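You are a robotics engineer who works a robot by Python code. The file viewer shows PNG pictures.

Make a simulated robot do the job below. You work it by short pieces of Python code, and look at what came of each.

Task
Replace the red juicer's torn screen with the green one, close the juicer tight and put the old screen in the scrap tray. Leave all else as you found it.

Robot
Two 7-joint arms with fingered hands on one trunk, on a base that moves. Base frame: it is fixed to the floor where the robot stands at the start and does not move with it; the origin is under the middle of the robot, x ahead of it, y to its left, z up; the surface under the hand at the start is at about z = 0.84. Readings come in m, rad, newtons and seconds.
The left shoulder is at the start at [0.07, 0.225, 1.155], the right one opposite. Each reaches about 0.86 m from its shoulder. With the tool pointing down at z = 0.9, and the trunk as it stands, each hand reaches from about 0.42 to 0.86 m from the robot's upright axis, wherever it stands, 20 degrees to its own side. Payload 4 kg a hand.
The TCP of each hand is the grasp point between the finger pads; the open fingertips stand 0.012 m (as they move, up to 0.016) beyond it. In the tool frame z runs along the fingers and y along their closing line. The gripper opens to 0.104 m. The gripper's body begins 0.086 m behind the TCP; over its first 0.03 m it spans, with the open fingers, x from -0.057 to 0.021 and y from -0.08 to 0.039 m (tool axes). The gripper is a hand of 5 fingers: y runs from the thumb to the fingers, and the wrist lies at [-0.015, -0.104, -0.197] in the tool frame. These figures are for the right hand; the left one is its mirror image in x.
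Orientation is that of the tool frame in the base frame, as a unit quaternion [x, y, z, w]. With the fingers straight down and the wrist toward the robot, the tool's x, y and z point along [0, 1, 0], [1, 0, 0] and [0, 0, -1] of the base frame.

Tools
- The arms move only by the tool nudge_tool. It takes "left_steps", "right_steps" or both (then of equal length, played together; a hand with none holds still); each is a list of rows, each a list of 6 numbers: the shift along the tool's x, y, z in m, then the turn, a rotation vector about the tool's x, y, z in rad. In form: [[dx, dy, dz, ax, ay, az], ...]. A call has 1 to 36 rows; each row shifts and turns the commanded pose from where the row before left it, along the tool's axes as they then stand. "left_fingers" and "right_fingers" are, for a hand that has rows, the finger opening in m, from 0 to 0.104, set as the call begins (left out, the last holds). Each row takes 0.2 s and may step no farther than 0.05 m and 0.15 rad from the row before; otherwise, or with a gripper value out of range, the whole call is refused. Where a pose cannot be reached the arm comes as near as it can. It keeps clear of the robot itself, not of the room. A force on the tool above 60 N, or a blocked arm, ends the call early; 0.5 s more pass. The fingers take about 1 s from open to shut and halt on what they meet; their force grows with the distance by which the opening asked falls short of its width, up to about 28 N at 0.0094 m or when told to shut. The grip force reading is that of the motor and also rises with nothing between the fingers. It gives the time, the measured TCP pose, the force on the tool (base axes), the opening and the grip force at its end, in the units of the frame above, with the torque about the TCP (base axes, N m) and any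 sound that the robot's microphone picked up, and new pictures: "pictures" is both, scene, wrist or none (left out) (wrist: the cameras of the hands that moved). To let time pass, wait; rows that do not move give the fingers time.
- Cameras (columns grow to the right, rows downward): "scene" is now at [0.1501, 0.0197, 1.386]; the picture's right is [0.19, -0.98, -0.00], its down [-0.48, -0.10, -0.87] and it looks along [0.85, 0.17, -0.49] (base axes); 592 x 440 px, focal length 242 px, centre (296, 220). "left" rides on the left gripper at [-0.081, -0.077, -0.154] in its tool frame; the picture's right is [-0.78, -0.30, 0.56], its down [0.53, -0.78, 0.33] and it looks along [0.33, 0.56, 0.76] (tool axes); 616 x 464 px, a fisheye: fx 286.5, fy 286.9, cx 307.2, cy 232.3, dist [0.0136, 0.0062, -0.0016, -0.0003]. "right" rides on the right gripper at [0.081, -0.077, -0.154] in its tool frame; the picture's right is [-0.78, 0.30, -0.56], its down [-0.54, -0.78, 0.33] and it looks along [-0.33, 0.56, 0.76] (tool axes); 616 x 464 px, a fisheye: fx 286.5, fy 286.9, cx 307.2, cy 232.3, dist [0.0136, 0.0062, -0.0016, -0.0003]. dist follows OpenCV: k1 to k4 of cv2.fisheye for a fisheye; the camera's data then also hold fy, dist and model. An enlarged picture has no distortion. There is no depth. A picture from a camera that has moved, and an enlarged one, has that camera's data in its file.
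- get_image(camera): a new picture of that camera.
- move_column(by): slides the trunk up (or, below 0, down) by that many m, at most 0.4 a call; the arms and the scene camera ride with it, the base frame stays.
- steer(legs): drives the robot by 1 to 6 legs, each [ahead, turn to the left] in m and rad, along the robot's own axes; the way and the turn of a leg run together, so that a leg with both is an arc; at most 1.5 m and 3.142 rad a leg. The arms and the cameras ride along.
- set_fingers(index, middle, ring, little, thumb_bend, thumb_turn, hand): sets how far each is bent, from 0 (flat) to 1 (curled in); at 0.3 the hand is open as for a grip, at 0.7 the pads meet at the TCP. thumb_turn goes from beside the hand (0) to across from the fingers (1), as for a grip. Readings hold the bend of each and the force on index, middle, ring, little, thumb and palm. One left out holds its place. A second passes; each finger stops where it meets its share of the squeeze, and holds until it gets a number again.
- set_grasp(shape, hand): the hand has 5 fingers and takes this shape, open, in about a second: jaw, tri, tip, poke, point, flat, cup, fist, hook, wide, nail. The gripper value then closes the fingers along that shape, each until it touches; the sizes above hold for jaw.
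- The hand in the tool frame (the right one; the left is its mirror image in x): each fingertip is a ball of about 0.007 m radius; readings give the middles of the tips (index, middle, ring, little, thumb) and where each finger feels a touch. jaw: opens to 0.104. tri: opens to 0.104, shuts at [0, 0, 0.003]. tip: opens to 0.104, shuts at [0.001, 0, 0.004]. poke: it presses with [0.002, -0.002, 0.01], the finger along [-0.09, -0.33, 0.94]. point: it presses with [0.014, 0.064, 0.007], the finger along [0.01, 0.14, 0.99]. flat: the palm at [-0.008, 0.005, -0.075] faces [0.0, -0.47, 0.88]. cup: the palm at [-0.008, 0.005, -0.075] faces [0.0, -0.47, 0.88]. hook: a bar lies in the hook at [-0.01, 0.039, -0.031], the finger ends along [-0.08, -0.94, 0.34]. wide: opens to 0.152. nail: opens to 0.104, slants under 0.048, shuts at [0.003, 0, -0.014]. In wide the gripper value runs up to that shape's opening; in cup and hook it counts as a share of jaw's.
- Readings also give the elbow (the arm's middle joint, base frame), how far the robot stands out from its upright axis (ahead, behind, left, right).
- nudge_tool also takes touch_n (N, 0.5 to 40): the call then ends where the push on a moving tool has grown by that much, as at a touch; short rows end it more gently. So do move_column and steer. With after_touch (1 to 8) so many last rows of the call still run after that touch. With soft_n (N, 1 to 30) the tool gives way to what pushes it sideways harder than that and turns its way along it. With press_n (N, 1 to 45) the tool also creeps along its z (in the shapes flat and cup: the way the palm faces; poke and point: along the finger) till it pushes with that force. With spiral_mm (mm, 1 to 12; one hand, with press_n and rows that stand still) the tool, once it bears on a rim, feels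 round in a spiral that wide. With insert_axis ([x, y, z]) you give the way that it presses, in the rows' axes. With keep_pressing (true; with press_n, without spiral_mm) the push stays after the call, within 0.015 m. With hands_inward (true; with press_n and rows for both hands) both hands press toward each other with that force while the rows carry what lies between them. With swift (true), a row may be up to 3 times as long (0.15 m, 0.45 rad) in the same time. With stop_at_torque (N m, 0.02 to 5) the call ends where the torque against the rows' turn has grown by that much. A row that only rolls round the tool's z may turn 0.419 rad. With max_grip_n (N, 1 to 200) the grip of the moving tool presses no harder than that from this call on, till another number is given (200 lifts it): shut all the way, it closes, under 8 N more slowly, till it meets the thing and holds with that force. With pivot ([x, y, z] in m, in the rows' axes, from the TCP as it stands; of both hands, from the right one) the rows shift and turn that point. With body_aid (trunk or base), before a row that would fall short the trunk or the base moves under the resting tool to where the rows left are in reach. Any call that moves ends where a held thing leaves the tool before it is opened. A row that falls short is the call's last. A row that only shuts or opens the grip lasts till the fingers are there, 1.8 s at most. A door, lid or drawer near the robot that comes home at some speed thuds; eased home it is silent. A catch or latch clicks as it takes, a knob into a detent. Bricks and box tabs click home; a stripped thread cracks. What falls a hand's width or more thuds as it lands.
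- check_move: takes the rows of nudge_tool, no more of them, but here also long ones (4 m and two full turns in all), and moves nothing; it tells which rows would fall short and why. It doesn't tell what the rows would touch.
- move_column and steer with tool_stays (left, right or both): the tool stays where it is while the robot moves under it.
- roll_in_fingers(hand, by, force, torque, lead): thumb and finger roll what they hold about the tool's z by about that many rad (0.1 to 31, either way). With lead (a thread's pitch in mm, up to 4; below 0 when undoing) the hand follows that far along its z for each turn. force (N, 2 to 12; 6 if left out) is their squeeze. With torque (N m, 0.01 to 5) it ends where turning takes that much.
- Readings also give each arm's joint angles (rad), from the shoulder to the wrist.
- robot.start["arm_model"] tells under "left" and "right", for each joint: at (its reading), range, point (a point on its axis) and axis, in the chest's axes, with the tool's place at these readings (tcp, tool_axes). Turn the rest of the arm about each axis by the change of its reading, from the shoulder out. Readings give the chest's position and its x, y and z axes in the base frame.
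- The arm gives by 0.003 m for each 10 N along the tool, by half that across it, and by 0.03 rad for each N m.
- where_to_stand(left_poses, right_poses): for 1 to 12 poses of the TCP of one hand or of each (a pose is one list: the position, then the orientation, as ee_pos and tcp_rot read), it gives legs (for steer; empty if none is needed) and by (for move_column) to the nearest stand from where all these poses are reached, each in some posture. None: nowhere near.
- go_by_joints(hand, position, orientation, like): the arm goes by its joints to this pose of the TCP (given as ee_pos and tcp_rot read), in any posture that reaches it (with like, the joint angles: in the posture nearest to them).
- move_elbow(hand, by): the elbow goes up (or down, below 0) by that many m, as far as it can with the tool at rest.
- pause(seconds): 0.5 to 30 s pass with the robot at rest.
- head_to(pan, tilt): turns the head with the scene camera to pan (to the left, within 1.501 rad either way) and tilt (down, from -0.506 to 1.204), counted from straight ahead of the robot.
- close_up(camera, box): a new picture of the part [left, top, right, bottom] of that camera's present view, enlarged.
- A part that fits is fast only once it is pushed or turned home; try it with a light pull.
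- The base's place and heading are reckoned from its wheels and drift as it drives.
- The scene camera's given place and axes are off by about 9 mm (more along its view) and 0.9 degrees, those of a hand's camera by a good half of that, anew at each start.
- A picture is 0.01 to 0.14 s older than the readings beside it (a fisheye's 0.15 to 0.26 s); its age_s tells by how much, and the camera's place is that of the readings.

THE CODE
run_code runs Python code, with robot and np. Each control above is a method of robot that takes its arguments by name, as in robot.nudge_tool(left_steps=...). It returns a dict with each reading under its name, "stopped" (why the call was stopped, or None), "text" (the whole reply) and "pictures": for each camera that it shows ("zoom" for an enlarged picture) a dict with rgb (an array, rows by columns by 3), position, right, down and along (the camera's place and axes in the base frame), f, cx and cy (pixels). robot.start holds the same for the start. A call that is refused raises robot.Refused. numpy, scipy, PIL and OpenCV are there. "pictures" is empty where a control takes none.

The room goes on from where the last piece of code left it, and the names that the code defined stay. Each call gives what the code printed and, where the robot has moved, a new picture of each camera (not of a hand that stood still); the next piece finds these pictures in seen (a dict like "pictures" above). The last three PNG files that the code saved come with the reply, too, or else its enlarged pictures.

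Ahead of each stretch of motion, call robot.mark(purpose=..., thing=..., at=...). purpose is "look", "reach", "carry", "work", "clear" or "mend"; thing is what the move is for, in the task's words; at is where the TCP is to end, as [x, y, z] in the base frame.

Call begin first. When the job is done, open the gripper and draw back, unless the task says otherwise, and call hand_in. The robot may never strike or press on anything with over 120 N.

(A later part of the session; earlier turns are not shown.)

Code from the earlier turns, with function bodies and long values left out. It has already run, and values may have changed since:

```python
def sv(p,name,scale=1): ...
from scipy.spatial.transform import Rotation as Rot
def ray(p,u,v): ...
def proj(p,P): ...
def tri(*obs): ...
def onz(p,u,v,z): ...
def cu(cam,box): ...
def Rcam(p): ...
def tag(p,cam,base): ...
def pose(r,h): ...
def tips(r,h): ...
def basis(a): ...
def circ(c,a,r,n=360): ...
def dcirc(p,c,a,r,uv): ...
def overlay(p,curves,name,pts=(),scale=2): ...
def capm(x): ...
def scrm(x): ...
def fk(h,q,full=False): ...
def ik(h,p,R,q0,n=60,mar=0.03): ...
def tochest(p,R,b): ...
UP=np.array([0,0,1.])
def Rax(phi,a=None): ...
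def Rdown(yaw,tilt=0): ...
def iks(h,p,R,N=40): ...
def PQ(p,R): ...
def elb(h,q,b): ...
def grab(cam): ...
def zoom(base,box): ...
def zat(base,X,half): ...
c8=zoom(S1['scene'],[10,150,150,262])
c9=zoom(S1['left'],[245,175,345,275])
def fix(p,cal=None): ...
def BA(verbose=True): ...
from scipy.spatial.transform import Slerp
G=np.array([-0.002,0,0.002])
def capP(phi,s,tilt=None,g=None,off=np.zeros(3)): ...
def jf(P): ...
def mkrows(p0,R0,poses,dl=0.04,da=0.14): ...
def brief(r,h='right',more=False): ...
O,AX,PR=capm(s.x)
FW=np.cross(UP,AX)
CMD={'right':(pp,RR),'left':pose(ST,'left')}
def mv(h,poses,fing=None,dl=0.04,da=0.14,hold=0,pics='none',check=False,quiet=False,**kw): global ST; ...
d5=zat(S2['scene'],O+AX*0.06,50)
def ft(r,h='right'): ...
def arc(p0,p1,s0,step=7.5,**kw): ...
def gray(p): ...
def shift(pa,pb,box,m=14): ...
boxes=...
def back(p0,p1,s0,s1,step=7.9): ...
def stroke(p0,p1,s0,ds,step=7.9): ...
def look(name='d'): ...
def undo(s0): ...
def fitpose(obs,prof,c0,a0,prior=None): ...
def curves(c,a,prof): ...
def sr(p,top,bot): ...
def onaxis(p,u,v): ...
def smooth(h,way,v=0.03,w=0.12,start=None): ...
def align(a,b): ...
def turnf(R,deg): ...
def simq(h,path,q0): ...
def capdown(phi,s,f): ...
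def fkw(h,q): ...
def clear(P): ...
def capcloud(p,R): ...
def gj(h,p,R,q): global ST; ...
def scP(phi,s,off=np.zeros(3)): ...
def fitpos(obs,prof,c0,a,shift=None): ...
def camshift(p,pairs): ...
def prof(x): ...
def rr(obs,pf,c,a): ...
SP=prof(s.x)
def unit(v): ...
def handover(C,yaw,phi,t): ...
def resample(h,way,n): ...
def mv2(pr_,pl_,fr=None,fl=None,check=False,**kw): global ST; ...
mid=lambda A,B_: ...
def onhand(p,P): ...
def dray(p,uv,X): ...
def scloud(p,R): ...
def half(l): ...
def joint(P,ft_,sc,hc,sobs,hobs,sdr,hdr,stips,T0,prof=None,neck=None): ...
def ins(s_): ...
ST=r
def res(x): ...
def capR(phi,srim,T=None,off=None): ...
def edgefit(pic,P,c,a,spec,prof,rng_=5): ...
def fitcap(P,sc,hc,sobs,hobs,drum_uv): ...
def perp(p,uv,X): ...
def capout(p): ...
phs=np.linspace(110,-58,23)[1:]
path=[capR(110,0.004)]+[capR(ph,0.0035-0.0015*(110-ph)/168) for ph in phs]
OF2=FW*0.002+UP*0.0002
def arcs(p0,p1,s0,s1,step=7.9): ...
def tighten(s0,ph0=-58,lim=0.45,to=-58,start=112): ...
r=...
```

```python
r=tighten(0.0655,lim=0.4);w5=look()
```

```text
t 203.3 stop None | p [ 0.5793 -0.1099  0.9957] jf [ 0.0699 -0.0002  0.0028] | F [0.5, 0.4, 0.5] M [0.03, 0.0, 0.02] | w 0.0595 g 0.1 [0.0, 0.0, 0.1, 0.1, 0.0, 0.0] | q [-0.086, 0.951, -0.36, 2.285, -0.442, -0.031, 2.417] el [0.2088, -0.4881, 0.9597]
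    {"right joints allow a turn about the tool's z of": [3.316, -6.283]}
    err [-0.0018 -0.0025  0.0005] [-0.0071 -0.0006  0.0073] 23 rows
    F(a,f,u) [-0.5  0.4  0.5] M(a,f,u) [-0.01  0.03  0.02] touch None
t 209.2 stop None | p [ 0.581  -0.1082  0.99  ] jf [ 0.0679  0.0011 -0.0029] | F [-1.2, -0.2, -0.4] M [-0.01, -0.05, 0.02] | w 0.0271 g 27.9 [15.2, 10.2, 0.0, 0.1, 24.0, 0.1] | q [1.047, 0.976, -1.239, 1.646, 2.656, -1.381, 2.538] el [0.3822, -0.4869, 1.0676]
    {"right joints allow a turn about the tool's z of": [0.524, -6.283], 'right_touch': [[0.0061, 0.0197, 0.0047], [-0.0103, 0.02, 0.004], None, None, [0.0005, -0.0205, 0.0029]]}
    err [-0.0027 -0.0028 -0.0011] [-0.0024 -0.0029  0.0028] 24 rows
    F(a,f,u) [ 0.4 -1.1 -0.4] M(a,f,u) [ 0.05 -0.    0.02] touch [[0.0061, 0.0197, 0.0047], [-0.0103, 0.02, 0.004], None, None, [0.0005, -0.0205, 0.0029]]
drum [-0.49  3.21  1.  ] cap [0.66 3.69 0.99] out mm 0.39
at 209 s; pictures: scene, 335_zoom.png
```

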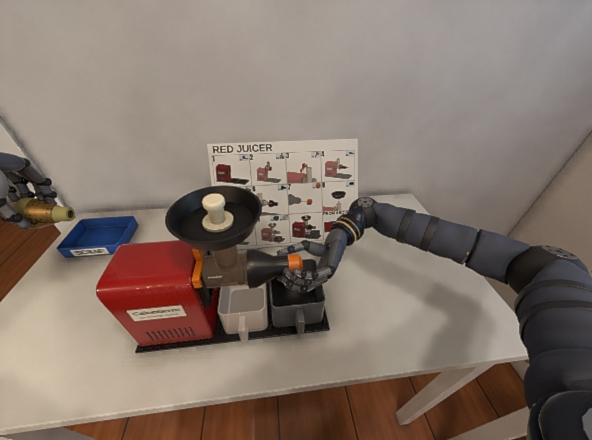

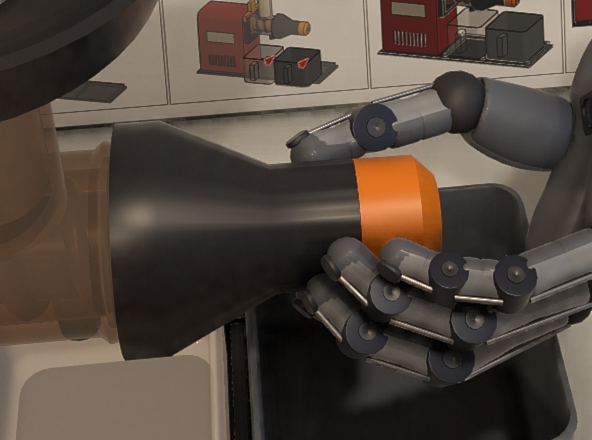

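```python
def phi_of(R):
    R0=capP(0,0)[1];return float(np.degrees(Rot.from_matrix(R@R0.T).as_rotvec()@AX))
robot.mark(purpose='work',thing="red juicer's end cap: tighten",at=[float(x) for x in capP(0,0.063)[0]])
r=mv('right',[CMD['right']]+arcs(-58,65,0.0645,0.0635),fing=0.06,stop_at_torque=0.4,da=.149);ft(r)
r=mv('right',[CMD['right']]*2+arcs(65,-50,0.0635,0.062,step=4.5),fing=0.016,stop_at_torque=0.4,da=.149);ft(r);print(phi_of(pose(r,'right')[1]),r['right_fingertips']);print(r['text'][:100],r['text'][-300:])
w6=look()
```

```text
t 214.1 stop None | p [ 0.5814 -0.1082  0.9946] jf [0.0678 0.0015 0.0017] | F [0.0, -0.6, -0.5] M [0.03, 0.0, 0.0] | w 0.0593 g 0.0 [0.0, 0.1, 0.0, 0.1, 0.1, 0.0] | q [0.822, 1.316, -1.157, 2.365, 0.679, -0.349, 2.428] el [0.285, -0.5381, 1.0925]
    {"right joints allow a turn about the tool's z of": [2.618, -6.283]}
    err [-0.0019 -0.0024 -0.0006] [0.0018 0.     0.0043] 17 rows
    F(a,f,u) [ 0.6  0.1 -0.5] M(a,f,u) [-0.01  0.03  0.  ] touch None
t 218.8 stop stopped in row 13 (right hand): the torque grew by the amount asked; the commanded pose is now the measured one | p [ 0.5847 -0.1072  0.9945] jf [0.0662 0.0046 0.0016] | F [-0.7, -0.8, 1.9] M [-0.03, -0.33, -0.02] | w 0.0285 g 28.3 [15.7, 8.4, 0.0, 0.0, 22.7, 0.0] | q [1.117, 1.232, -1.25, 2.164, 1.826, -0.735, 2.119] el [0.3209, -0.5291, 1.1067]
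    {"right joints allow a turn about the tool's z of": [1.745, -6.283], 'stopped in row 13 (right hand)': 'the torque grew by the amount asked; the commanded pose is now the measured one', 'right_touch': [[0.0047, 0.018, 0.0047], [-0.011, 0.0205, 0.0039], None, None, [-0.0018, -0.0201, 0.003]]}
    err [0. 0. 0.] [0. 0. 0.] 28 rows
    F(a,f,u) [ 0.9 -0.5  1.9] M(a,f,u) [ 0.33  0.03 -0.02] touch [[0.0047, 0.018, 0.0047], [-0.011, 0.0205, 0.0039], None, None, [-0.0018, -0.0201, 0.003]]
20.804689961287433 [[0.0062, 0.0218, 0.0047], [-0.0111, 0.0248, 0.0042], [-0.0274, 0.0185, 0.0012], [-0.0433, 0.0204, -0.0124], [-0.002, -0.024, 0.0031]]
time: 218.8
left_ee_pos: [0.7407, 0.3013, 1.0999]
left_tcp_rot: [0.768, 0.641, 0.002, 0.0]
left_wris s out: [0.672, 0.27, 0.564, 0.601]
chest position: [0.136, 0.0008, 1.156]
chest axes: [[1.0, 0.0004, 0.0002], [-0.0004, 1.0, -0.0002], [-0.0002, 0.0002, 1.0]]
head pan, tilt: [-0.3, 0.721]
stopped in row 13 (right hand): the torque grew by the amount asked; the commanded pose is now the measured one
drum [0.75 0.94 1.  ] cap [0.71 0.67 1.  ] out mm -0.01
at 219 s; pictures: scene, right, 340_zoom.png
```

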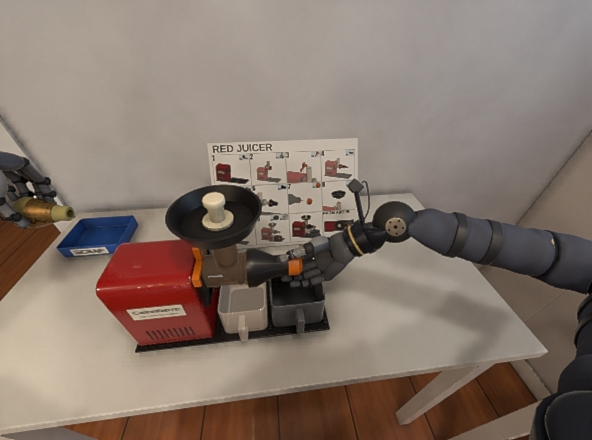

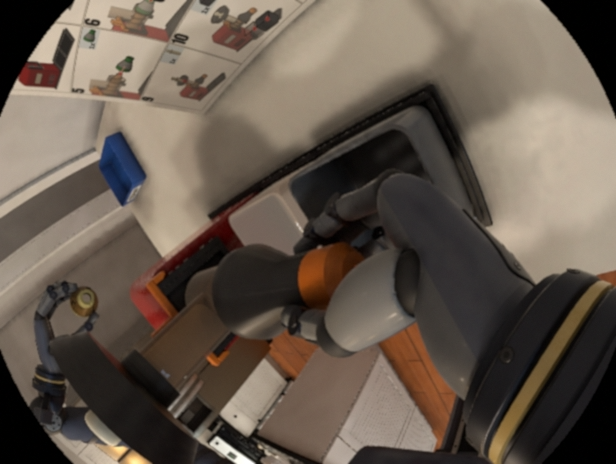

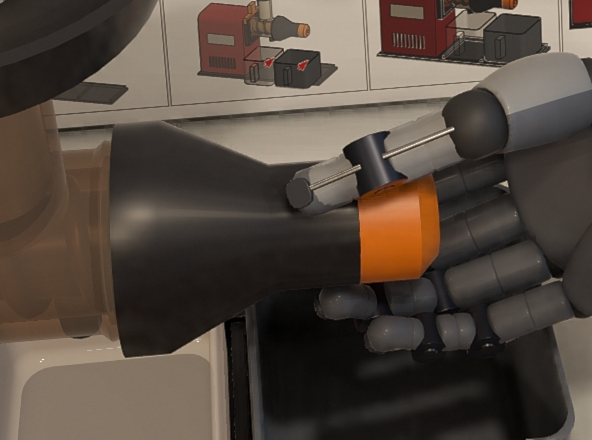

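```python
p0,R0=CMD['right'];Cx=p0+R0@G
def about(deg):
    Q=Rot.from_rotvec(AX*np.radians(deg)).as_matrix();return Cx+Q@(p0-Cx),Q@R0
r=mv('right',[about(-d) for d in np.arange(2,21,2)],stop_at_torque=0.35,hold=0);ft(r);print(phi_of(pose(r,'right')[1]),r['right_fingertips'])
w7=look()
```

```text
t 221.7 stop stopped in row 9 (right hand): the torque grew by the amount asked; the commanded pose is now the measured one | p [ 0.5848 -0.1064  0.993 ] jf [0.0654 0.0045 0.0001] | F [1.9, -0.7, 0.6] M [-0.11, -0.64, 0.0] | w 0.0283 g 27.5 [17.9, 10.8, 0.2, 0.0, 23.9, 0.0] | q [1.121, 1.182, -1.225, 2.061, 2.032, -0.885, 2.152] el [0.3363, -0.5209, 1.1007]
    {"right joints allow a turn about the tool's z of": [1.571, -6.283], 'stopped in row 9 (right hand)': 'the torque grew by the amount asked; the commanded pose is now the measured one', 'right_touch': [[0.0047, 0.0184, 0.0044], [-0.0113, 0.0214, 0.0041], None, None, [-0.0007, -0.0202, 0.0035]]}
    err [0. 0. 0.] [0. 0. 0.] 10 rows
    F(a,f,u) [0.3 2.  0.6] M(a,f,u) [0.65 0.01 0.  ] touch [[0.0047, 0.0184, 0.0044], [-0.0113, 0.0214, 0.0041], None, None, [-0.0007, -0.0202, 0.0035]]
5.997435232552176 [[0.0071, 0.021, 0.004], [-0.0111, 0.0248, 0.0042], [-0.0274, 0.0185, 0.0012], [-0.0433, 0.0204, -0.0124], [-0.001, -0.0237, 0.0024]]
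drum [-1.62 -0.22  1.  ] cap [-0.58 -0.69  1.  ] out mm 0.35
at 222 s; pictures: scene, right, 344_zoom.png
```

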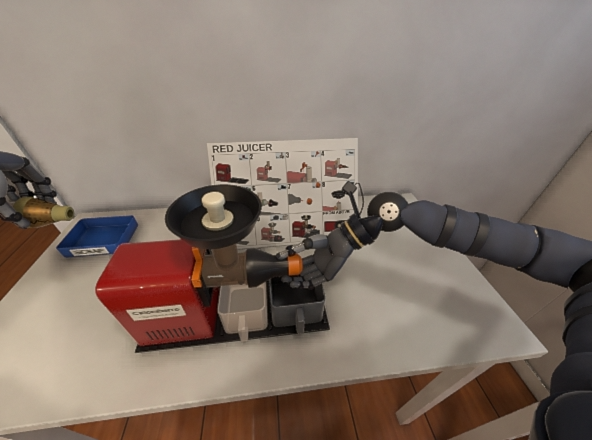

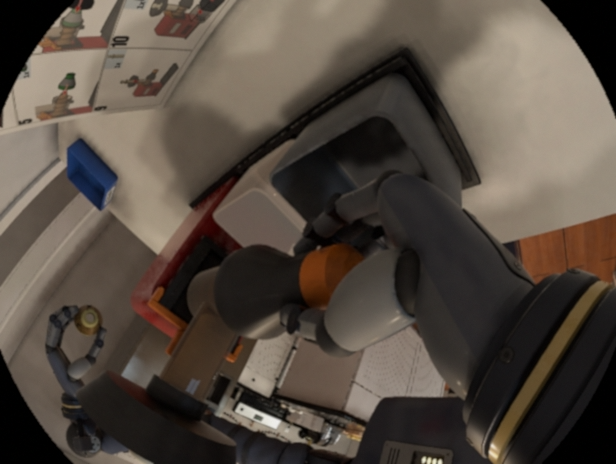

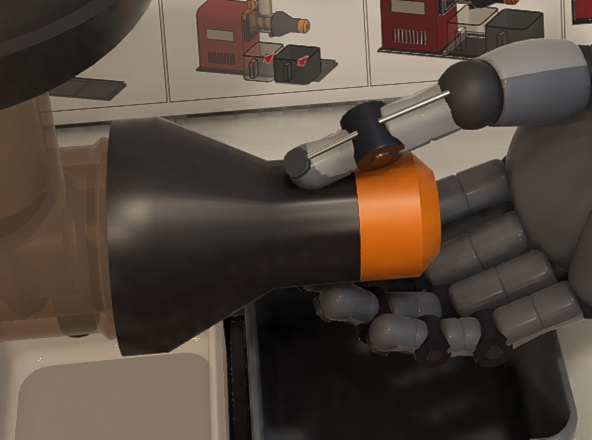

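```python
p0,R0=CMD['right']
robot.mark(purpose='clear',thing="red juicer's end cap",at=[float(x) for x in p0+AX*0.17+UP*0.11-FW*0.03])
r=mv('right',None,fing=0.057,hold=1);print(r['right_fingertips'])
Rend=turnf(capP(35,0)[1],-30)
way=[(p0+AX*0.025+UP*0.004,R0),(p0+AX*0.055+UP*0.007,R0),(p0+AX*0.10+UP*0.035,Slerp([0,1],Rot.from_matrix([R0,Rend]))(0.25).as_matrix()),(p0+AX*0.17+UP*0.11-FW*0.03,Rend)]
path=smooth('right',way,v=0.018,w=0.1)
mv('right',path,da=.149,dl=.049,check=True)
r=mv('right',path,da=.149,dl=.049)
SA={c:grab(c) for c in('scene','left')}
x1=zoom(SA['scene'],[160,175,345,345]);x2=zat(SA['scene'],O+AX*0.06,50);x3=zoom(SA['left'],[240,160,410,340])
print({k:shift(d5,x2,b,25).tolist() for k,b in boxes.items()})
```

```text
t 223.1 stop None | p [ 0.5853 -0.1071  0.9956] jf [0.066  0.0052 0.0027] | F [0.2, -0.1, 0.3] M [-0.05, 0.0, -0.01] | w 0.0569 g 0.1 [0.0, 0.0, 0.1, 0.1, 0.1, 0.0] | q [1.122, 1.178, -1.225, 2.056, 2.044, -0.895, 2.157] el [0.3363, -0.5209, 1.1007]
    {"right joints allow a turn about the tool's z of": [1.571, -6.283], 'right_mean force': [0.91, -0.19, 0.19]}
    err [ 0.0005 -0.0007  0.0026] [0.0015 0.0184 0.0013] 1 rows
[[0.0067, 0.0356, 0.0046], [-0.0108, 0.0363, 0.0042], [-0.0286, 0.0356, 0.0013], [-0.0419, 0.0377, -0.0119], [-0.0006, -0.037, 0.0034]]
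12 every row is in reach
right fingertips at the last pose, as now bent (base frame): [[0.549, -0.283, 1.08], [0.534, -0.287, 1.073], [0.519, -0.295, 1.068], [0.508, -0.31, 1.069], [0.509, -0.248, 1.131]]
t 226.0 stop None | p [ 0.5263 -0.2702  1.1058] jf [ 0.2372 -0.0229  0.1129] | F [-0.3, 0.1, -1.2] M [0.01, 0.01, 0.0] | w 0.0565 g 0.0 [0.0, 0.0, 0.0, 0.0, 0.0, 0.0] | q [1.384, 1.532, -0.895, 2.187, 1.939, -1.506, 1.943] el [0.2372, -0.5529, 1.1632]
    {"right joints allow a turn about the tool's z of": [1.222, -2.094]}
    err [ 0.0022 -0.0022  0.0028] [ 0.0047  0.0155 -0.0001] 12 rows
{'sheet': [0.63, 0.23, 1.0], 'funnel': [-0.21, -0.16, 1.0], 'drum': [1.32, 0.14, 0.99], 'drum2': [0.79, 0.71, 1.0], 'cup': [0.96, 0.15, 1.0], 'capw': [2.5, 0.06, 1.0], 'capb': [1.14, 0.14, 1.0]}
at 226 s; pictures: scene, right, 351_zoom.png, 352_zoom.png, 353_zoom.png
```

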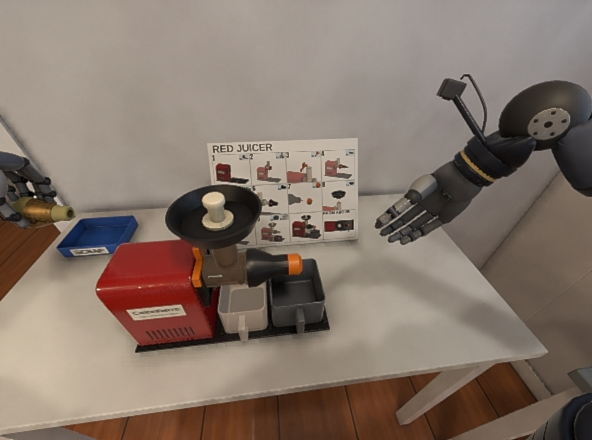

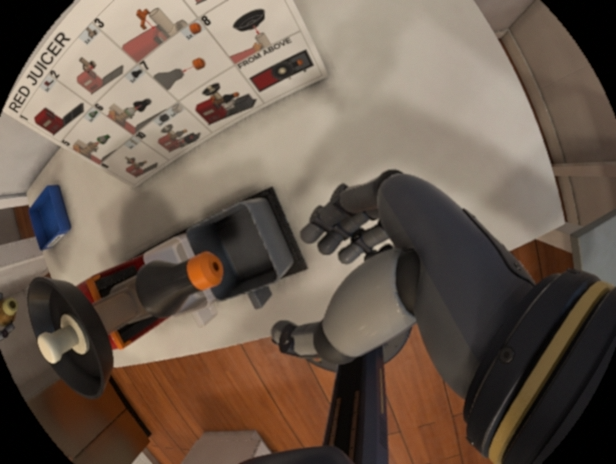

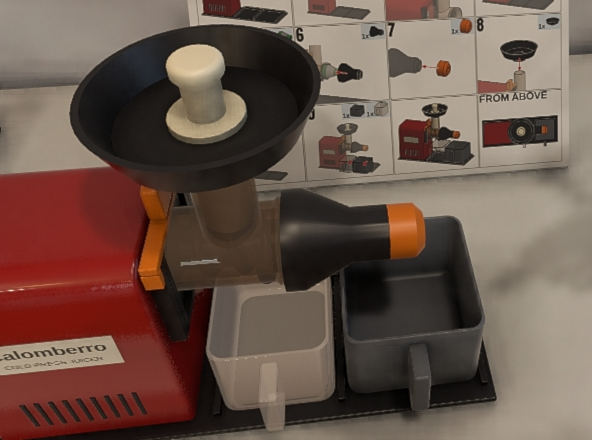

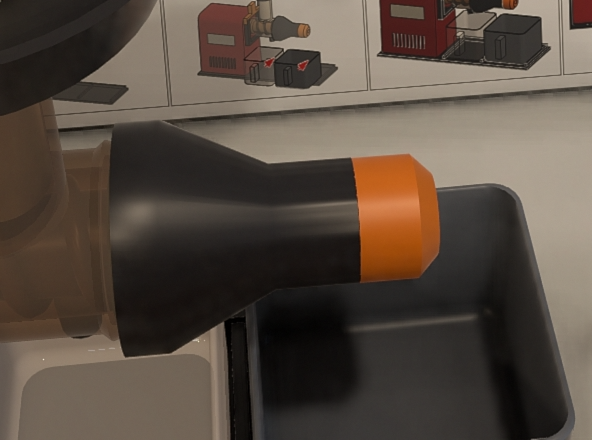

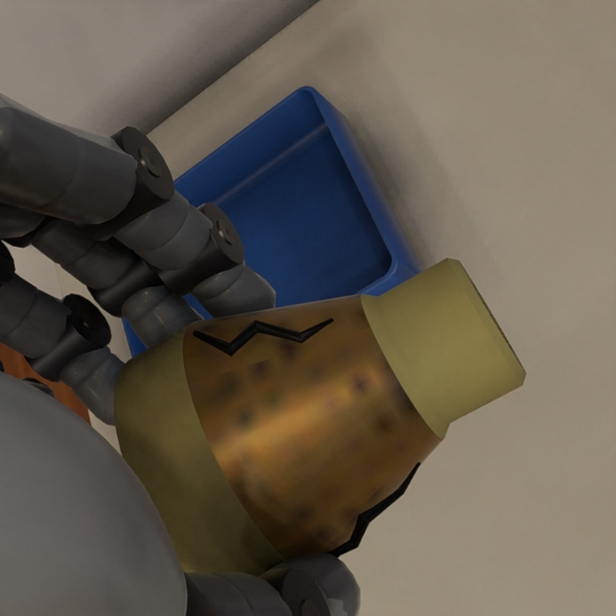

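```python
X3=onhand(x3,CMD['left'])
BR,e=tri((fix(c8),507,257),(fix(c9),429,70),(fix(X3),310,87));print('BR',BR,e)
FR,e=tri((fix(c8),442,368),(fix(c9),495,388),(fix(X3),395,275));print('FR',FR,e)
FL,e=tri((fix(c8),203,384),(fix(c9),121,546));print('FL',FL,e)
BL=onz(fix(c8),299,268,FL[2]);print('BL',BL)
TC=(BR+FR+FL+BL)/4;print(TC,np.linalg.norm(FL-FR),np.linalg.norm(BR-FR))
obs=[(X3,'A',[(115,410),(125,367),(135,490),(180,570)]),(X3,'B',[(183,335),(188,390),(230,490),(285,558)]),(X3,'C',[(361,297),(385,365),(440,437)]),(X3,'D',[(452,259),(522,386)]),(X3,'E',[(493,312)])]
PLc=CMD['left'];c,a=fitpose(obs,SP,PLc[0]+PLc[1]@np.array([0.014,0,0.003]),-PLc[1][:,0]);LT=(PLc[1].T@(c-PLc[0]),PLc[1].T@a);print(LT)
def placeL(tilt,centre):
    R=Rdown(-0.185,tilt);ax=R@LT[1];h=unit([ax[0],ax[1],0]);want=h*np.cos(0.26)-UP*np.sin(0.26);R=align(ax,want)@R
    cw=np.array([centre[0],centre[1],0])-h*0.028+UP*(0.843+0.0273*np.cos(0.26)+0.0154*np.sin(0.26))
    return cw-R@LT[0],R
for tl in(0,0.15,0.25):
    Pp=placeL(tl,TC);print(tl,Pp[0]);mv('left',[(Pp[0]+UP*0.08,Pp[1]),Pp],check=True)
```

```text
BR [0.9921 0.267  0.8853] [0.0014, 0.0031, 0.0028]
FR [0.8746 0.2921 0.8801] [0.0027, 0.0022, 0.0032]
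FL [0.9087 0.4451 0.8782] [0.0011, 0.0011]
BL [1.0342 0.4234 0.8782]
[0.9524 0.3569 0.8804] 0.1568034402651354 0.12029106117955919
res mm [0.1 0.2 0.2 0.6 0.3 0.2 0.2 0.6 0.2 0.4 0.5 0.1 0.7 0.1]
(array([ 0.0165, -0.0026,  0.0039]), array([-0.9937,  0.0169,  0.1109]))
0 [0.9565 0.3674 0.8747]
9 left hand would fall short: row 7, 9 (row 7: the arm is stretched; short by 0.026 m and 0.017 rad; no clear posture reaches the last pose from here; it does with the base 0.1 m ahead and 0.0 to the left; with body_aid the robot looks for a place from which the rows are in reach)
left fingertips at the last pose, as now bent (base frame): [[0.985, 0.36, 0.871], [0.989, 0.376, 0.874], [0.985, 0.392, 0.881], [0.991, 0.405, 0.895], [0.926, 0.376, 0.874]]
0.15 [0.9555 0.3675 0.875 ]
9 left hand would fall short: row 9 (row 9: the arm is stretched; short by 0.029 m and 0.0 rad; the last pose is in reach with the trunk moved by -0.05 m; with body_aid the robot looks for a place from which the rows are in reach)
left fingertips at the last pose, as now bent (base frame): [[0.984, 0.359, 0.875], [0.988, 0.375, 0.879], [0.984, 0.392, 0.884], [0.987, 0.405, 0.899], [0.926, 0.377, 0.869]]
0.25 [0.9548 0.3676 0.8751]
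9 every row is in reach
left fingertips at the last pose, as now bent (base frame): [[0.984, 0.359, 0.878], [0.988, 0.375, 0.882], [0.983, 0.392, 0.887], [0.985, 0.405, 0.901], [0.927, 0.377, 0.866]]
at 226 s; pictures: scene
```

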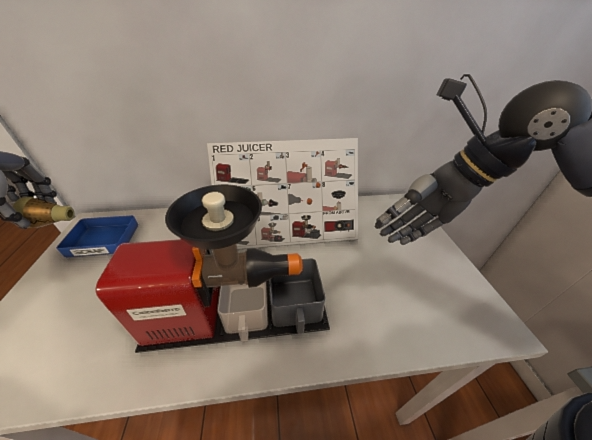

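```python
Pp=placeL(0.08,TC)
robot.mark(purpose='carry',thing="torn screen to the scrap tray",at=[float(x) for x in Pp[0]])
before={h:pose(ST,h)[0] for h in('left','right')};b0=np.array(ST['robot x, y, heading'])
r=robot.steer(legs=[[0.065,0.0]]);ST=r;print(r['stopped'],r['robot x, y, heading']);brief(r,'left')
db=np.array(r['robot x, y, heading'])-b0;print(db)
Qz=Rot.from_euler('z',db[2]).as_matrix()
for h in CMD: CMD[h]=(Qz@(CMD[h][0]-[b0[0],b0[1],0])+[b0[0]+db[0],b0[1]+db[1],0],Qz@CMD[h][1])
assert not r['stopped']
path=smooth('left',[(Pp[0]+UP*0.11-FW*0.03,Pp[1]),(Pp[0]+UP*0.05,Pp[1])],v=0.028)
mv('left',path+[Pp],check=True,dl=.049,da=.149)
r=mv('left',path,dl=.049,da=.149)
SA={c:grab(c) for c in('scene','left')}
y1=zat(SA['scene'],TC+UP*0.02,60);y2=zat(SA['left'],TC,130)
P=CMD['left'];c,a=P[0]+P[1]@LT[0],P[1]@LT[1];rim=np.array([FL,FR,BR,BL,FL])
rim=np.vstack([np.linspace(rim[i],rim[i+1],10) for i in range(4)]);T=P[0]+np.array(r['left_fingertips'])@P[1].T
overlay(y1,curves(c,a,SP)+[rim],'o1.png',T);overlay(onhand(y2,P),curves(c,a,SP)+[rim],'o2.png',T)
```

```text
None [0.2042, -0.0024, -0.002]
t 227.4 stop None | p [0.8107 0.2994 1.0979] jf [-0.3749  0.1522  0.105 ] | F [0.1, -0.4, -0.9] M [0.0, 0.02, -0.01] | w 0.0432 g 0.4 [0.7, 1.1, 0.1, 0.0, 1.8, 0.1] | q [1.651, 0.99, -1.243, 1.62, 1.356, -1.377, 0.438] el [0.466, 0.4931, 1.1769]
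    {'left_touch': [[-0.0048, 0.023, 0.0042], [0.0114, 0.025, 0.0042], None, None, [0.0001, -0.0275, 0.003]]}
[ 0.0682 -0.0032 -0.003 ]
11 every row is in reach
left fingertips at the last pose, as now bent (base frame): [[0.983, 0.363, 0.873], [0.986, 0.38, 0.877], [0.982, 0.396, 0.883], [0.987, 0.409, 0.897], [0.924, 0.381, 0.871]]
t 229.7 stop None | p [0.9546 0.3738 0.926 ] jf [-0.4744  0.28   -0.0669] | F [-0.7, 0.2, -0.2] M [0.03, -0.04, 0.03] | w 0.0432 g 0.7 [0.7, 1.2, 0.1, 0.0, 1.8, 0.0] | q [1.395, 0.733, -1.353, 0.972, 1.215, -0.86, 0.058] el [0.526, 0.4302, 1.1156]
    {"left joints allow a turn about the tool's z of": [0.524, -1.571], 'left_touch': [[-0.0057, 0.0228, 0.0041], [0.0103, 0.0252, 0.0042], None, None, [0.0002, -0.0271, 0.0029]]}
    err [-0.0014  0.0064  0.0011] [ 0.0008 -0.0072  0.0044] 9 rows
at 230 s; pictures: scene, right, left, o1.png, o2.png
```

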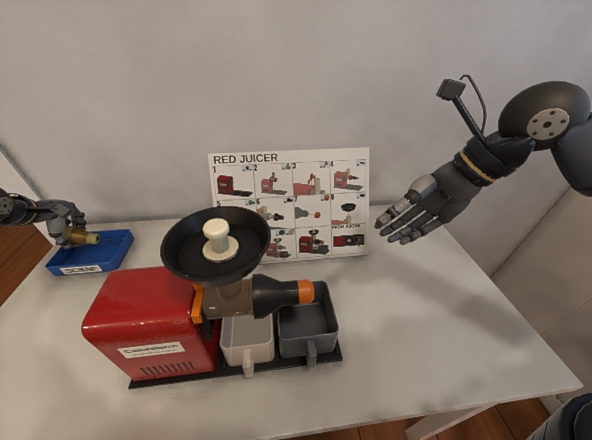

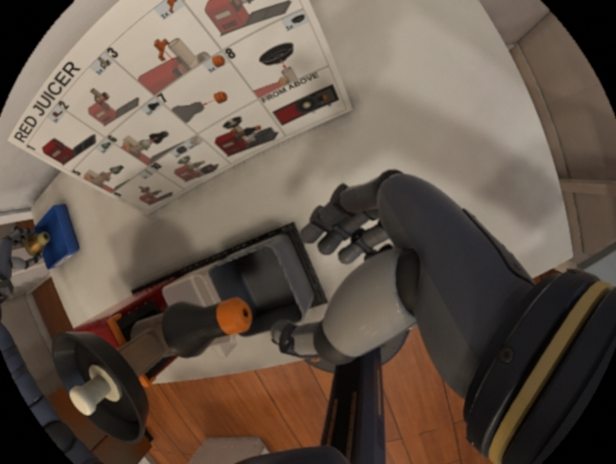

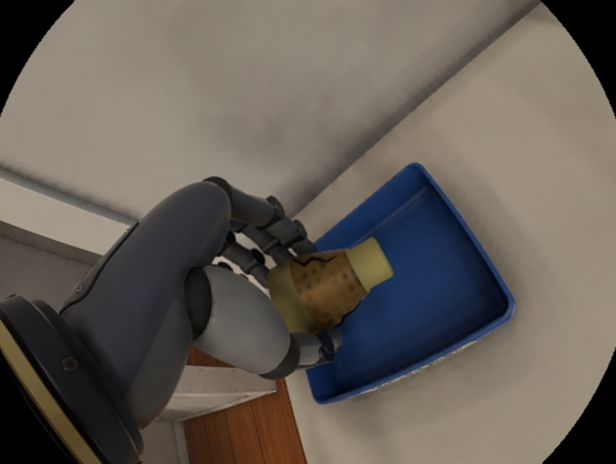

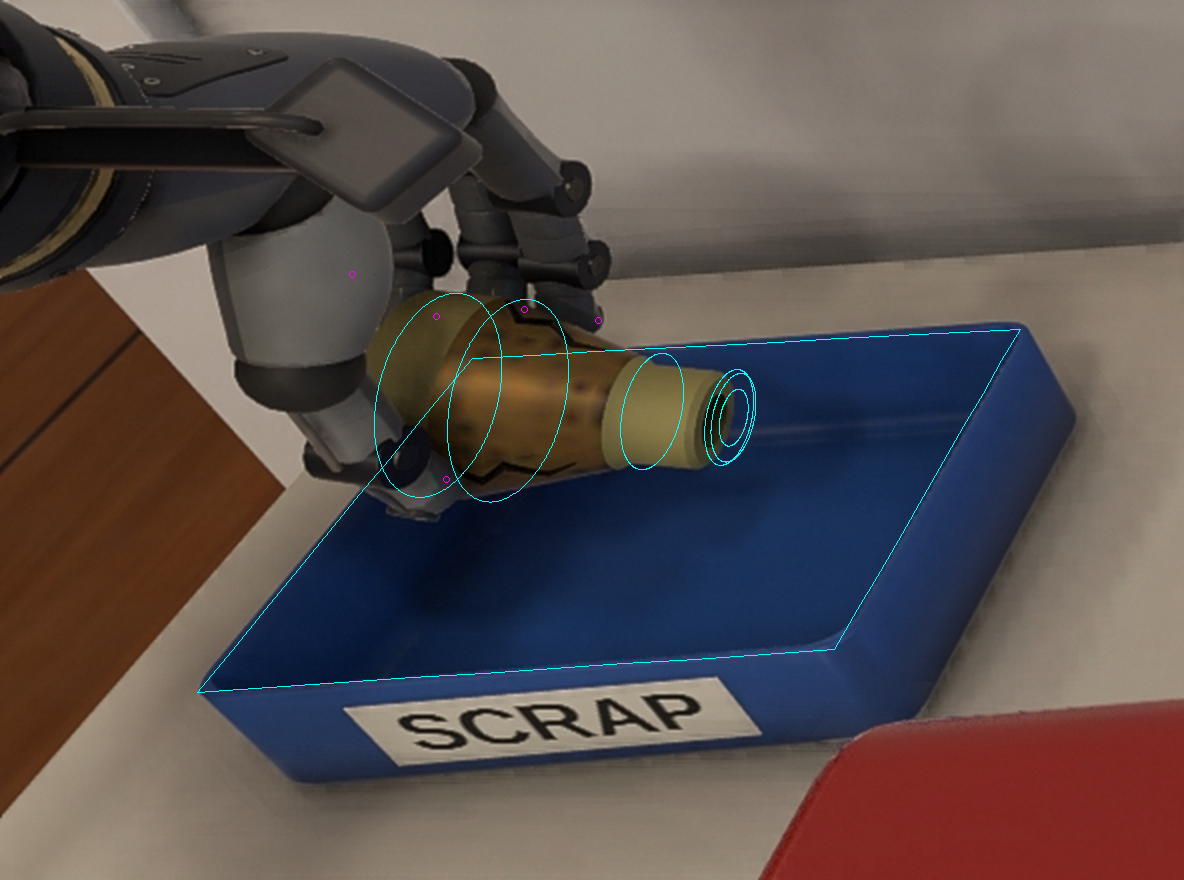

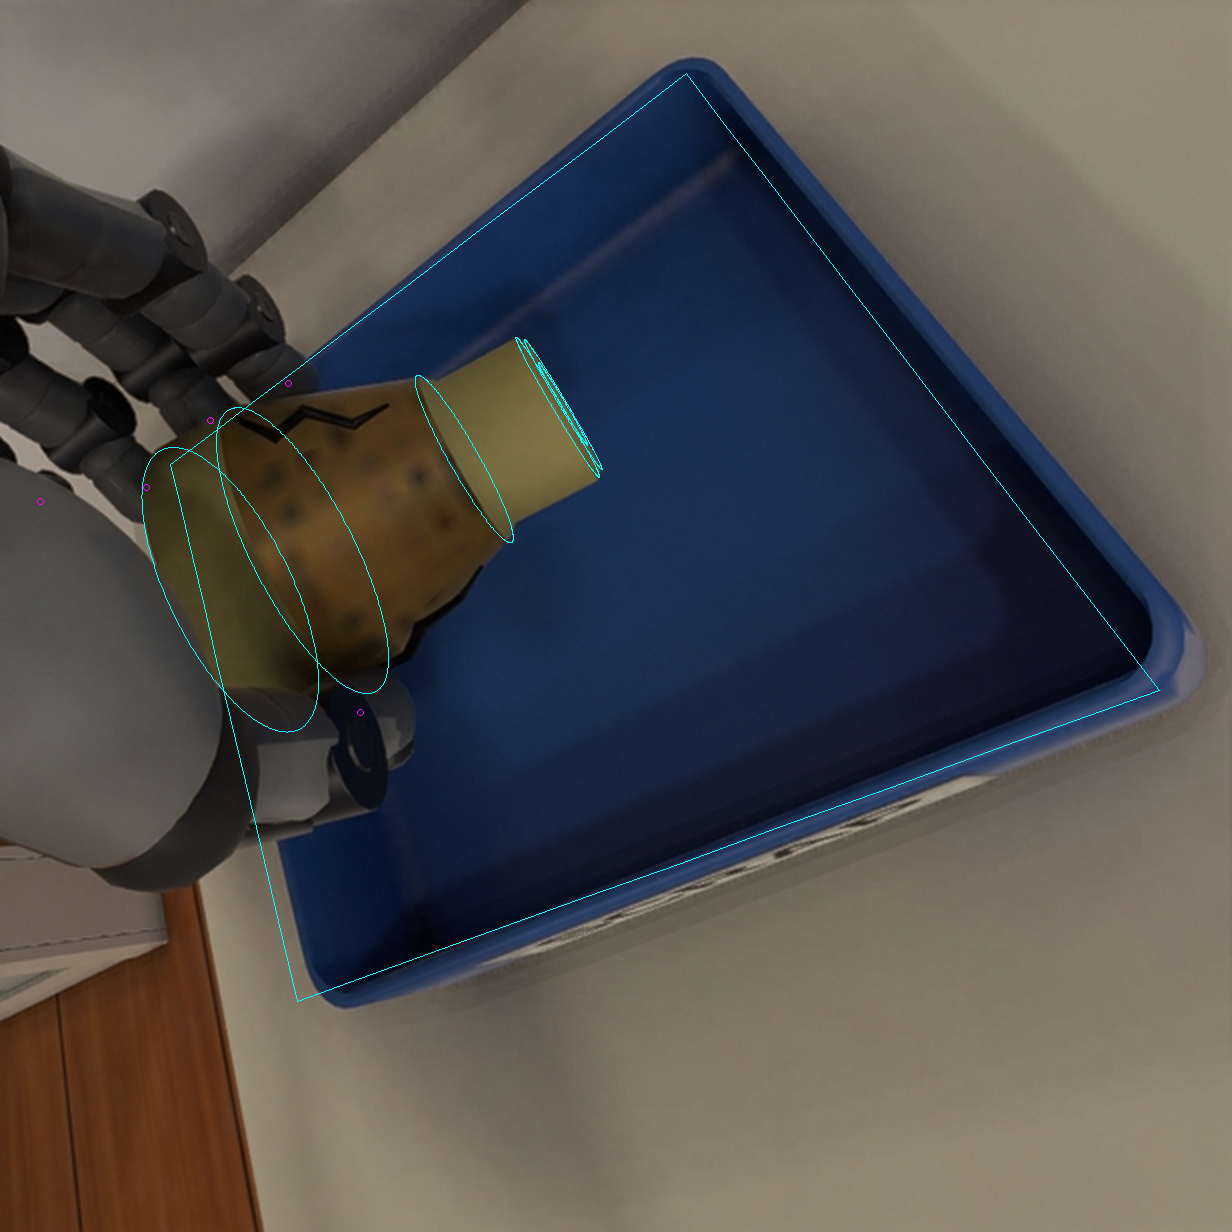

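```python
o=np.array([-0.001,-0.005,0])
r=mv('left',[(Pp[0]+o+UP*0.03,Pp[1]),(Pp[0]+o+UP*0.011,Pp[1])],fing=0.0395,dl=0.02)
r=mv('left',[(Pp[0]+o-UP*0.008,Pp[1])],dl=0.0025,touch_n=2.5);print(r['left_fingertips'])
SA={c:grab(c) for c in('scene','left')}
y3=zat(SA['scene'],TC+UP*0.0,60);y4=zat(SA['left'],TC-UP*0.01,130)
```

```text
t 230.8 stop None | p [0.9553 0.3676 0.8873] jf [-0.4685  0.2818 -0.1056] | F [-0.2, -0.8, 0.5] M [0.01, 0.02, 0.0] | w 0.0414 g 6.7 [5.0, 4.0, 0.0, 0.0, 9.0, 0.1] | q [1.33, 0.71, -1.354, 0.951, 1.182, -0.796, 0.08] el [0.528, 0.4227, 1.0974]
    {"left joints allow a turn about the tool's z of": [0.524, -1.571], 'left_touch': [[-0.005, 0.0239, 0.0028], [0.0112, 0.0262, 0.004], None, None, [0.0001, -0.0271, 0.003]]}
    err [0.0003 0.0052 0.0014] [ 0.001  -0.0044  0.0046] 3 rows
t 233.0 stop stopped in row 8 (left hand): the force on the tool changed by as much as was asked; the commanded pose now lies on the row's line, as far along as the tool got | p [0.9544 0.3684 0.8743] jf [-0.4691  0.2808 -0.1186] | F [-0.2, -0.7, -0.2] M [0.0, -0.02, -0.03] | w 0.0424 g 7.6 [4.1, 3.6, 0.0, 0.1, 7.7, 0.0] | q [1.306, 0.703, -1.349, 0.937, 1.178, -0.771, 0.073] el [0.5298, 0.4204, 1.0892]
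    {"left joints allow a turn about the tool's z of": [0.524, -1.571], 'stopped in row 8 (left hand)': "the force on the tool changed by as much as was asked; the commanded pose now lies on the row's line, as far along as the tool got", 'left_touch': [[-0.0047, 0.0237, 0.0032], [0.011, 0.0254, 0.0038], None, None, [0.0001, -0.027, 0.0029]]}
    err [0. 0. 0.] [0. 0. 0.] 8 rows
[[-0.0063, 0.0284, 0.0047], [0.0107, 0.0284, 0.0041], [0.0273, 0.0217, -0.0006], [0.043, 0.024, -0.0121], [0.0, -0.0311, 0.0032]]
at 233 s; pictures: scene, left, 371_zoom.png, 372_zoom.png
```

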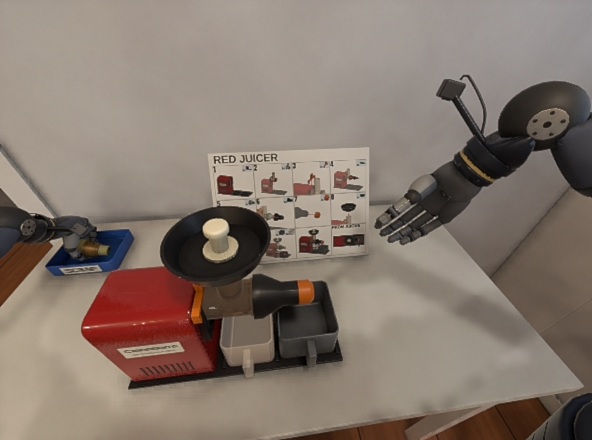

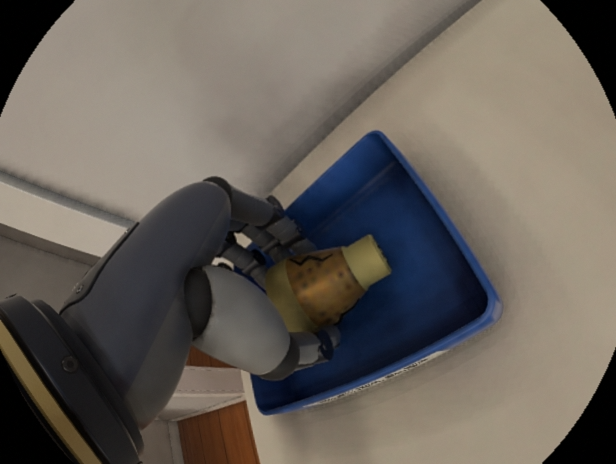

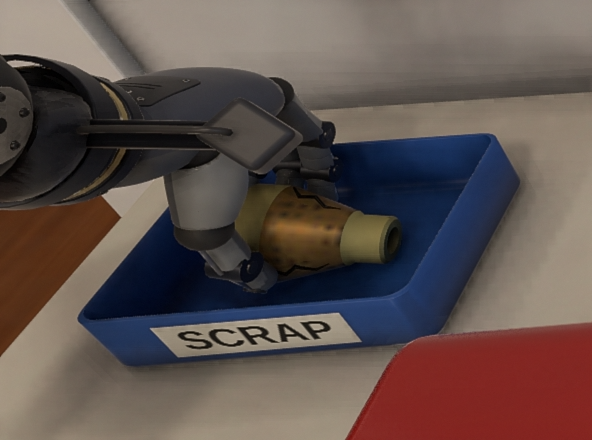

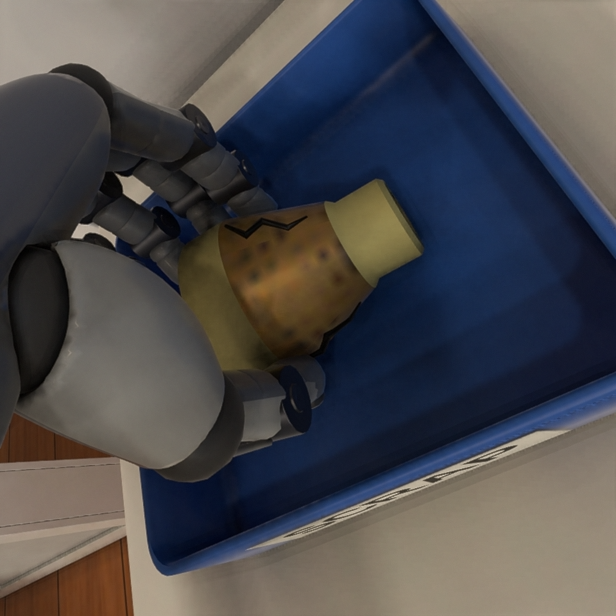

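```python
p0,R0=CMD['left']
pe=p0+UP*0.19-FW*0.13
robot.mark(purpose='clear',thing="torn screen",at=[float(x) for x in pe])
r=mv('left',None,fing=0.063,hold=1)
assert max(r['left_finger forces'])<1.0
r=mv('left',smooth('left',[(p0+UP*0.045-FW*0.002,R0),(p0+UP*0.11-FW*0.04,R0),(pe,R0)],v=0.025),dl=.049)
SA={c:grab(c) for c in('scene','left','right')}
y5=zat(SA['scene'],TC,55);y6=zat(SA['left'],TC,80);y7=zoom(SA['scene'],[150,195,360,395])
```

```text
t 234.1 stop None | p [0.9546 0.3687 0.8739] jf [-0.4694  0.281  -0.119 ] | F [-0.7, 0.1, 0.2] M [-0.02, -0.01, 0.03] | w 0.0625 g 0.0 [0.0, 0.0, 0.0, 0.1, 0.1, 0.0] | q [1.306, 0.703, -1.349, 0.935, 1.178, -0.771, 0.073] el [0.5298, 0.4204, 1.0892]
    {"left joints allow a turn about the tool's z of": [0.524, -1.571], 'left_mean force': [-0.07, -0.19, 0.43]}
    err [ 0.0002  0.0003 -0.0004] [-0.0013  0.0015  0.    ] 1 rows
t 236.6 stop None | p [0.8257 0.3937 1.0638] jf [-0.4704  0.1497  0.0709] | F [-1.1, 0.4, -0.2] M [-0.01, -0.02, -0.02] | w 0.0624 g 0.0 [0.1, 0.2, 0.1, 0.0, 0.0, 0.1] | q [1.567, 1.126, -1.262, 1.587, 1.251, -1.206, 0.234] el [0.4302, 0.516, 1.1586]
    {"left joints allow a turn about the tool's z of": [1.745, -2.793]}
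    err [-0.0009  0.0015 -0.0005] [ 0.     -0.0002  0.0013] 10 rows
at 237 s; pictures: scene, left, 379_zoom.png, 380_zoom.png, 381_zoom.png
```

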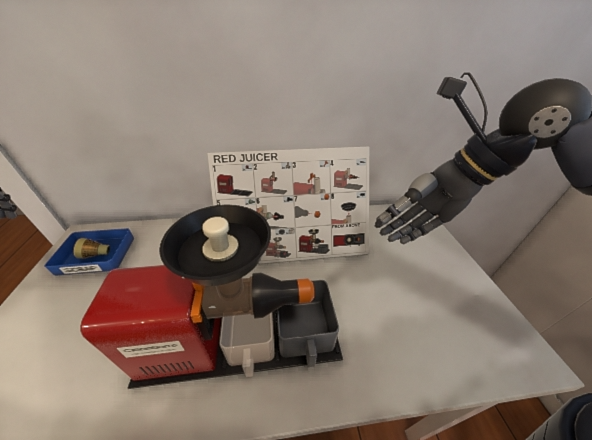

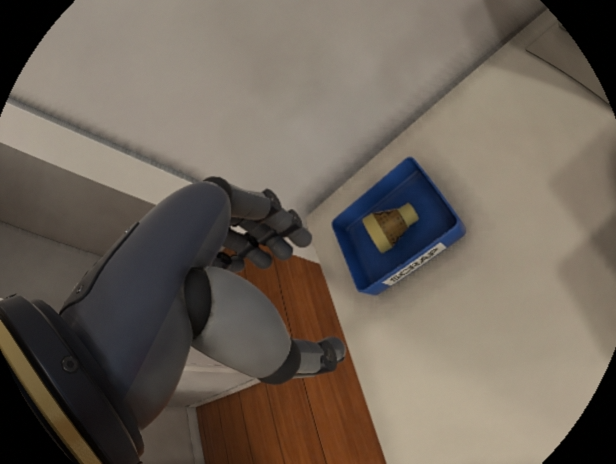

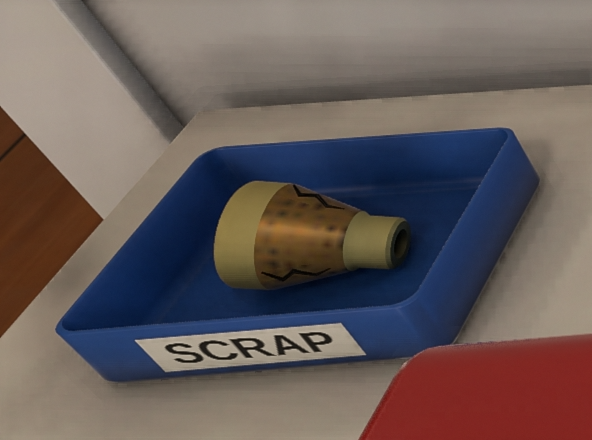

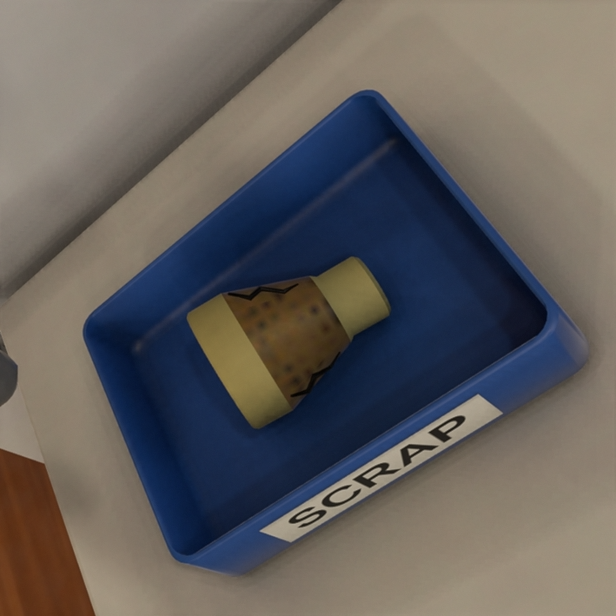

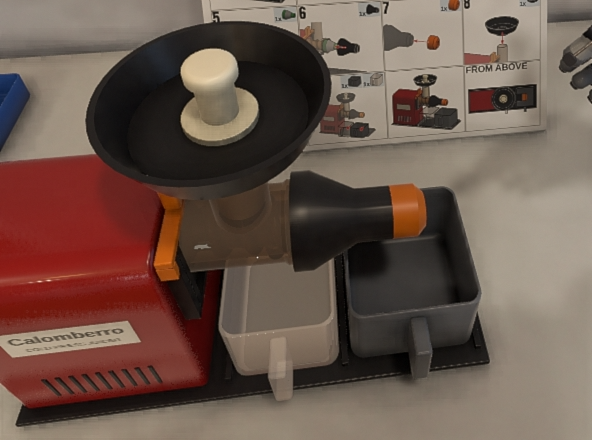

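Request:
hand_in()

```text
Handed in.
```

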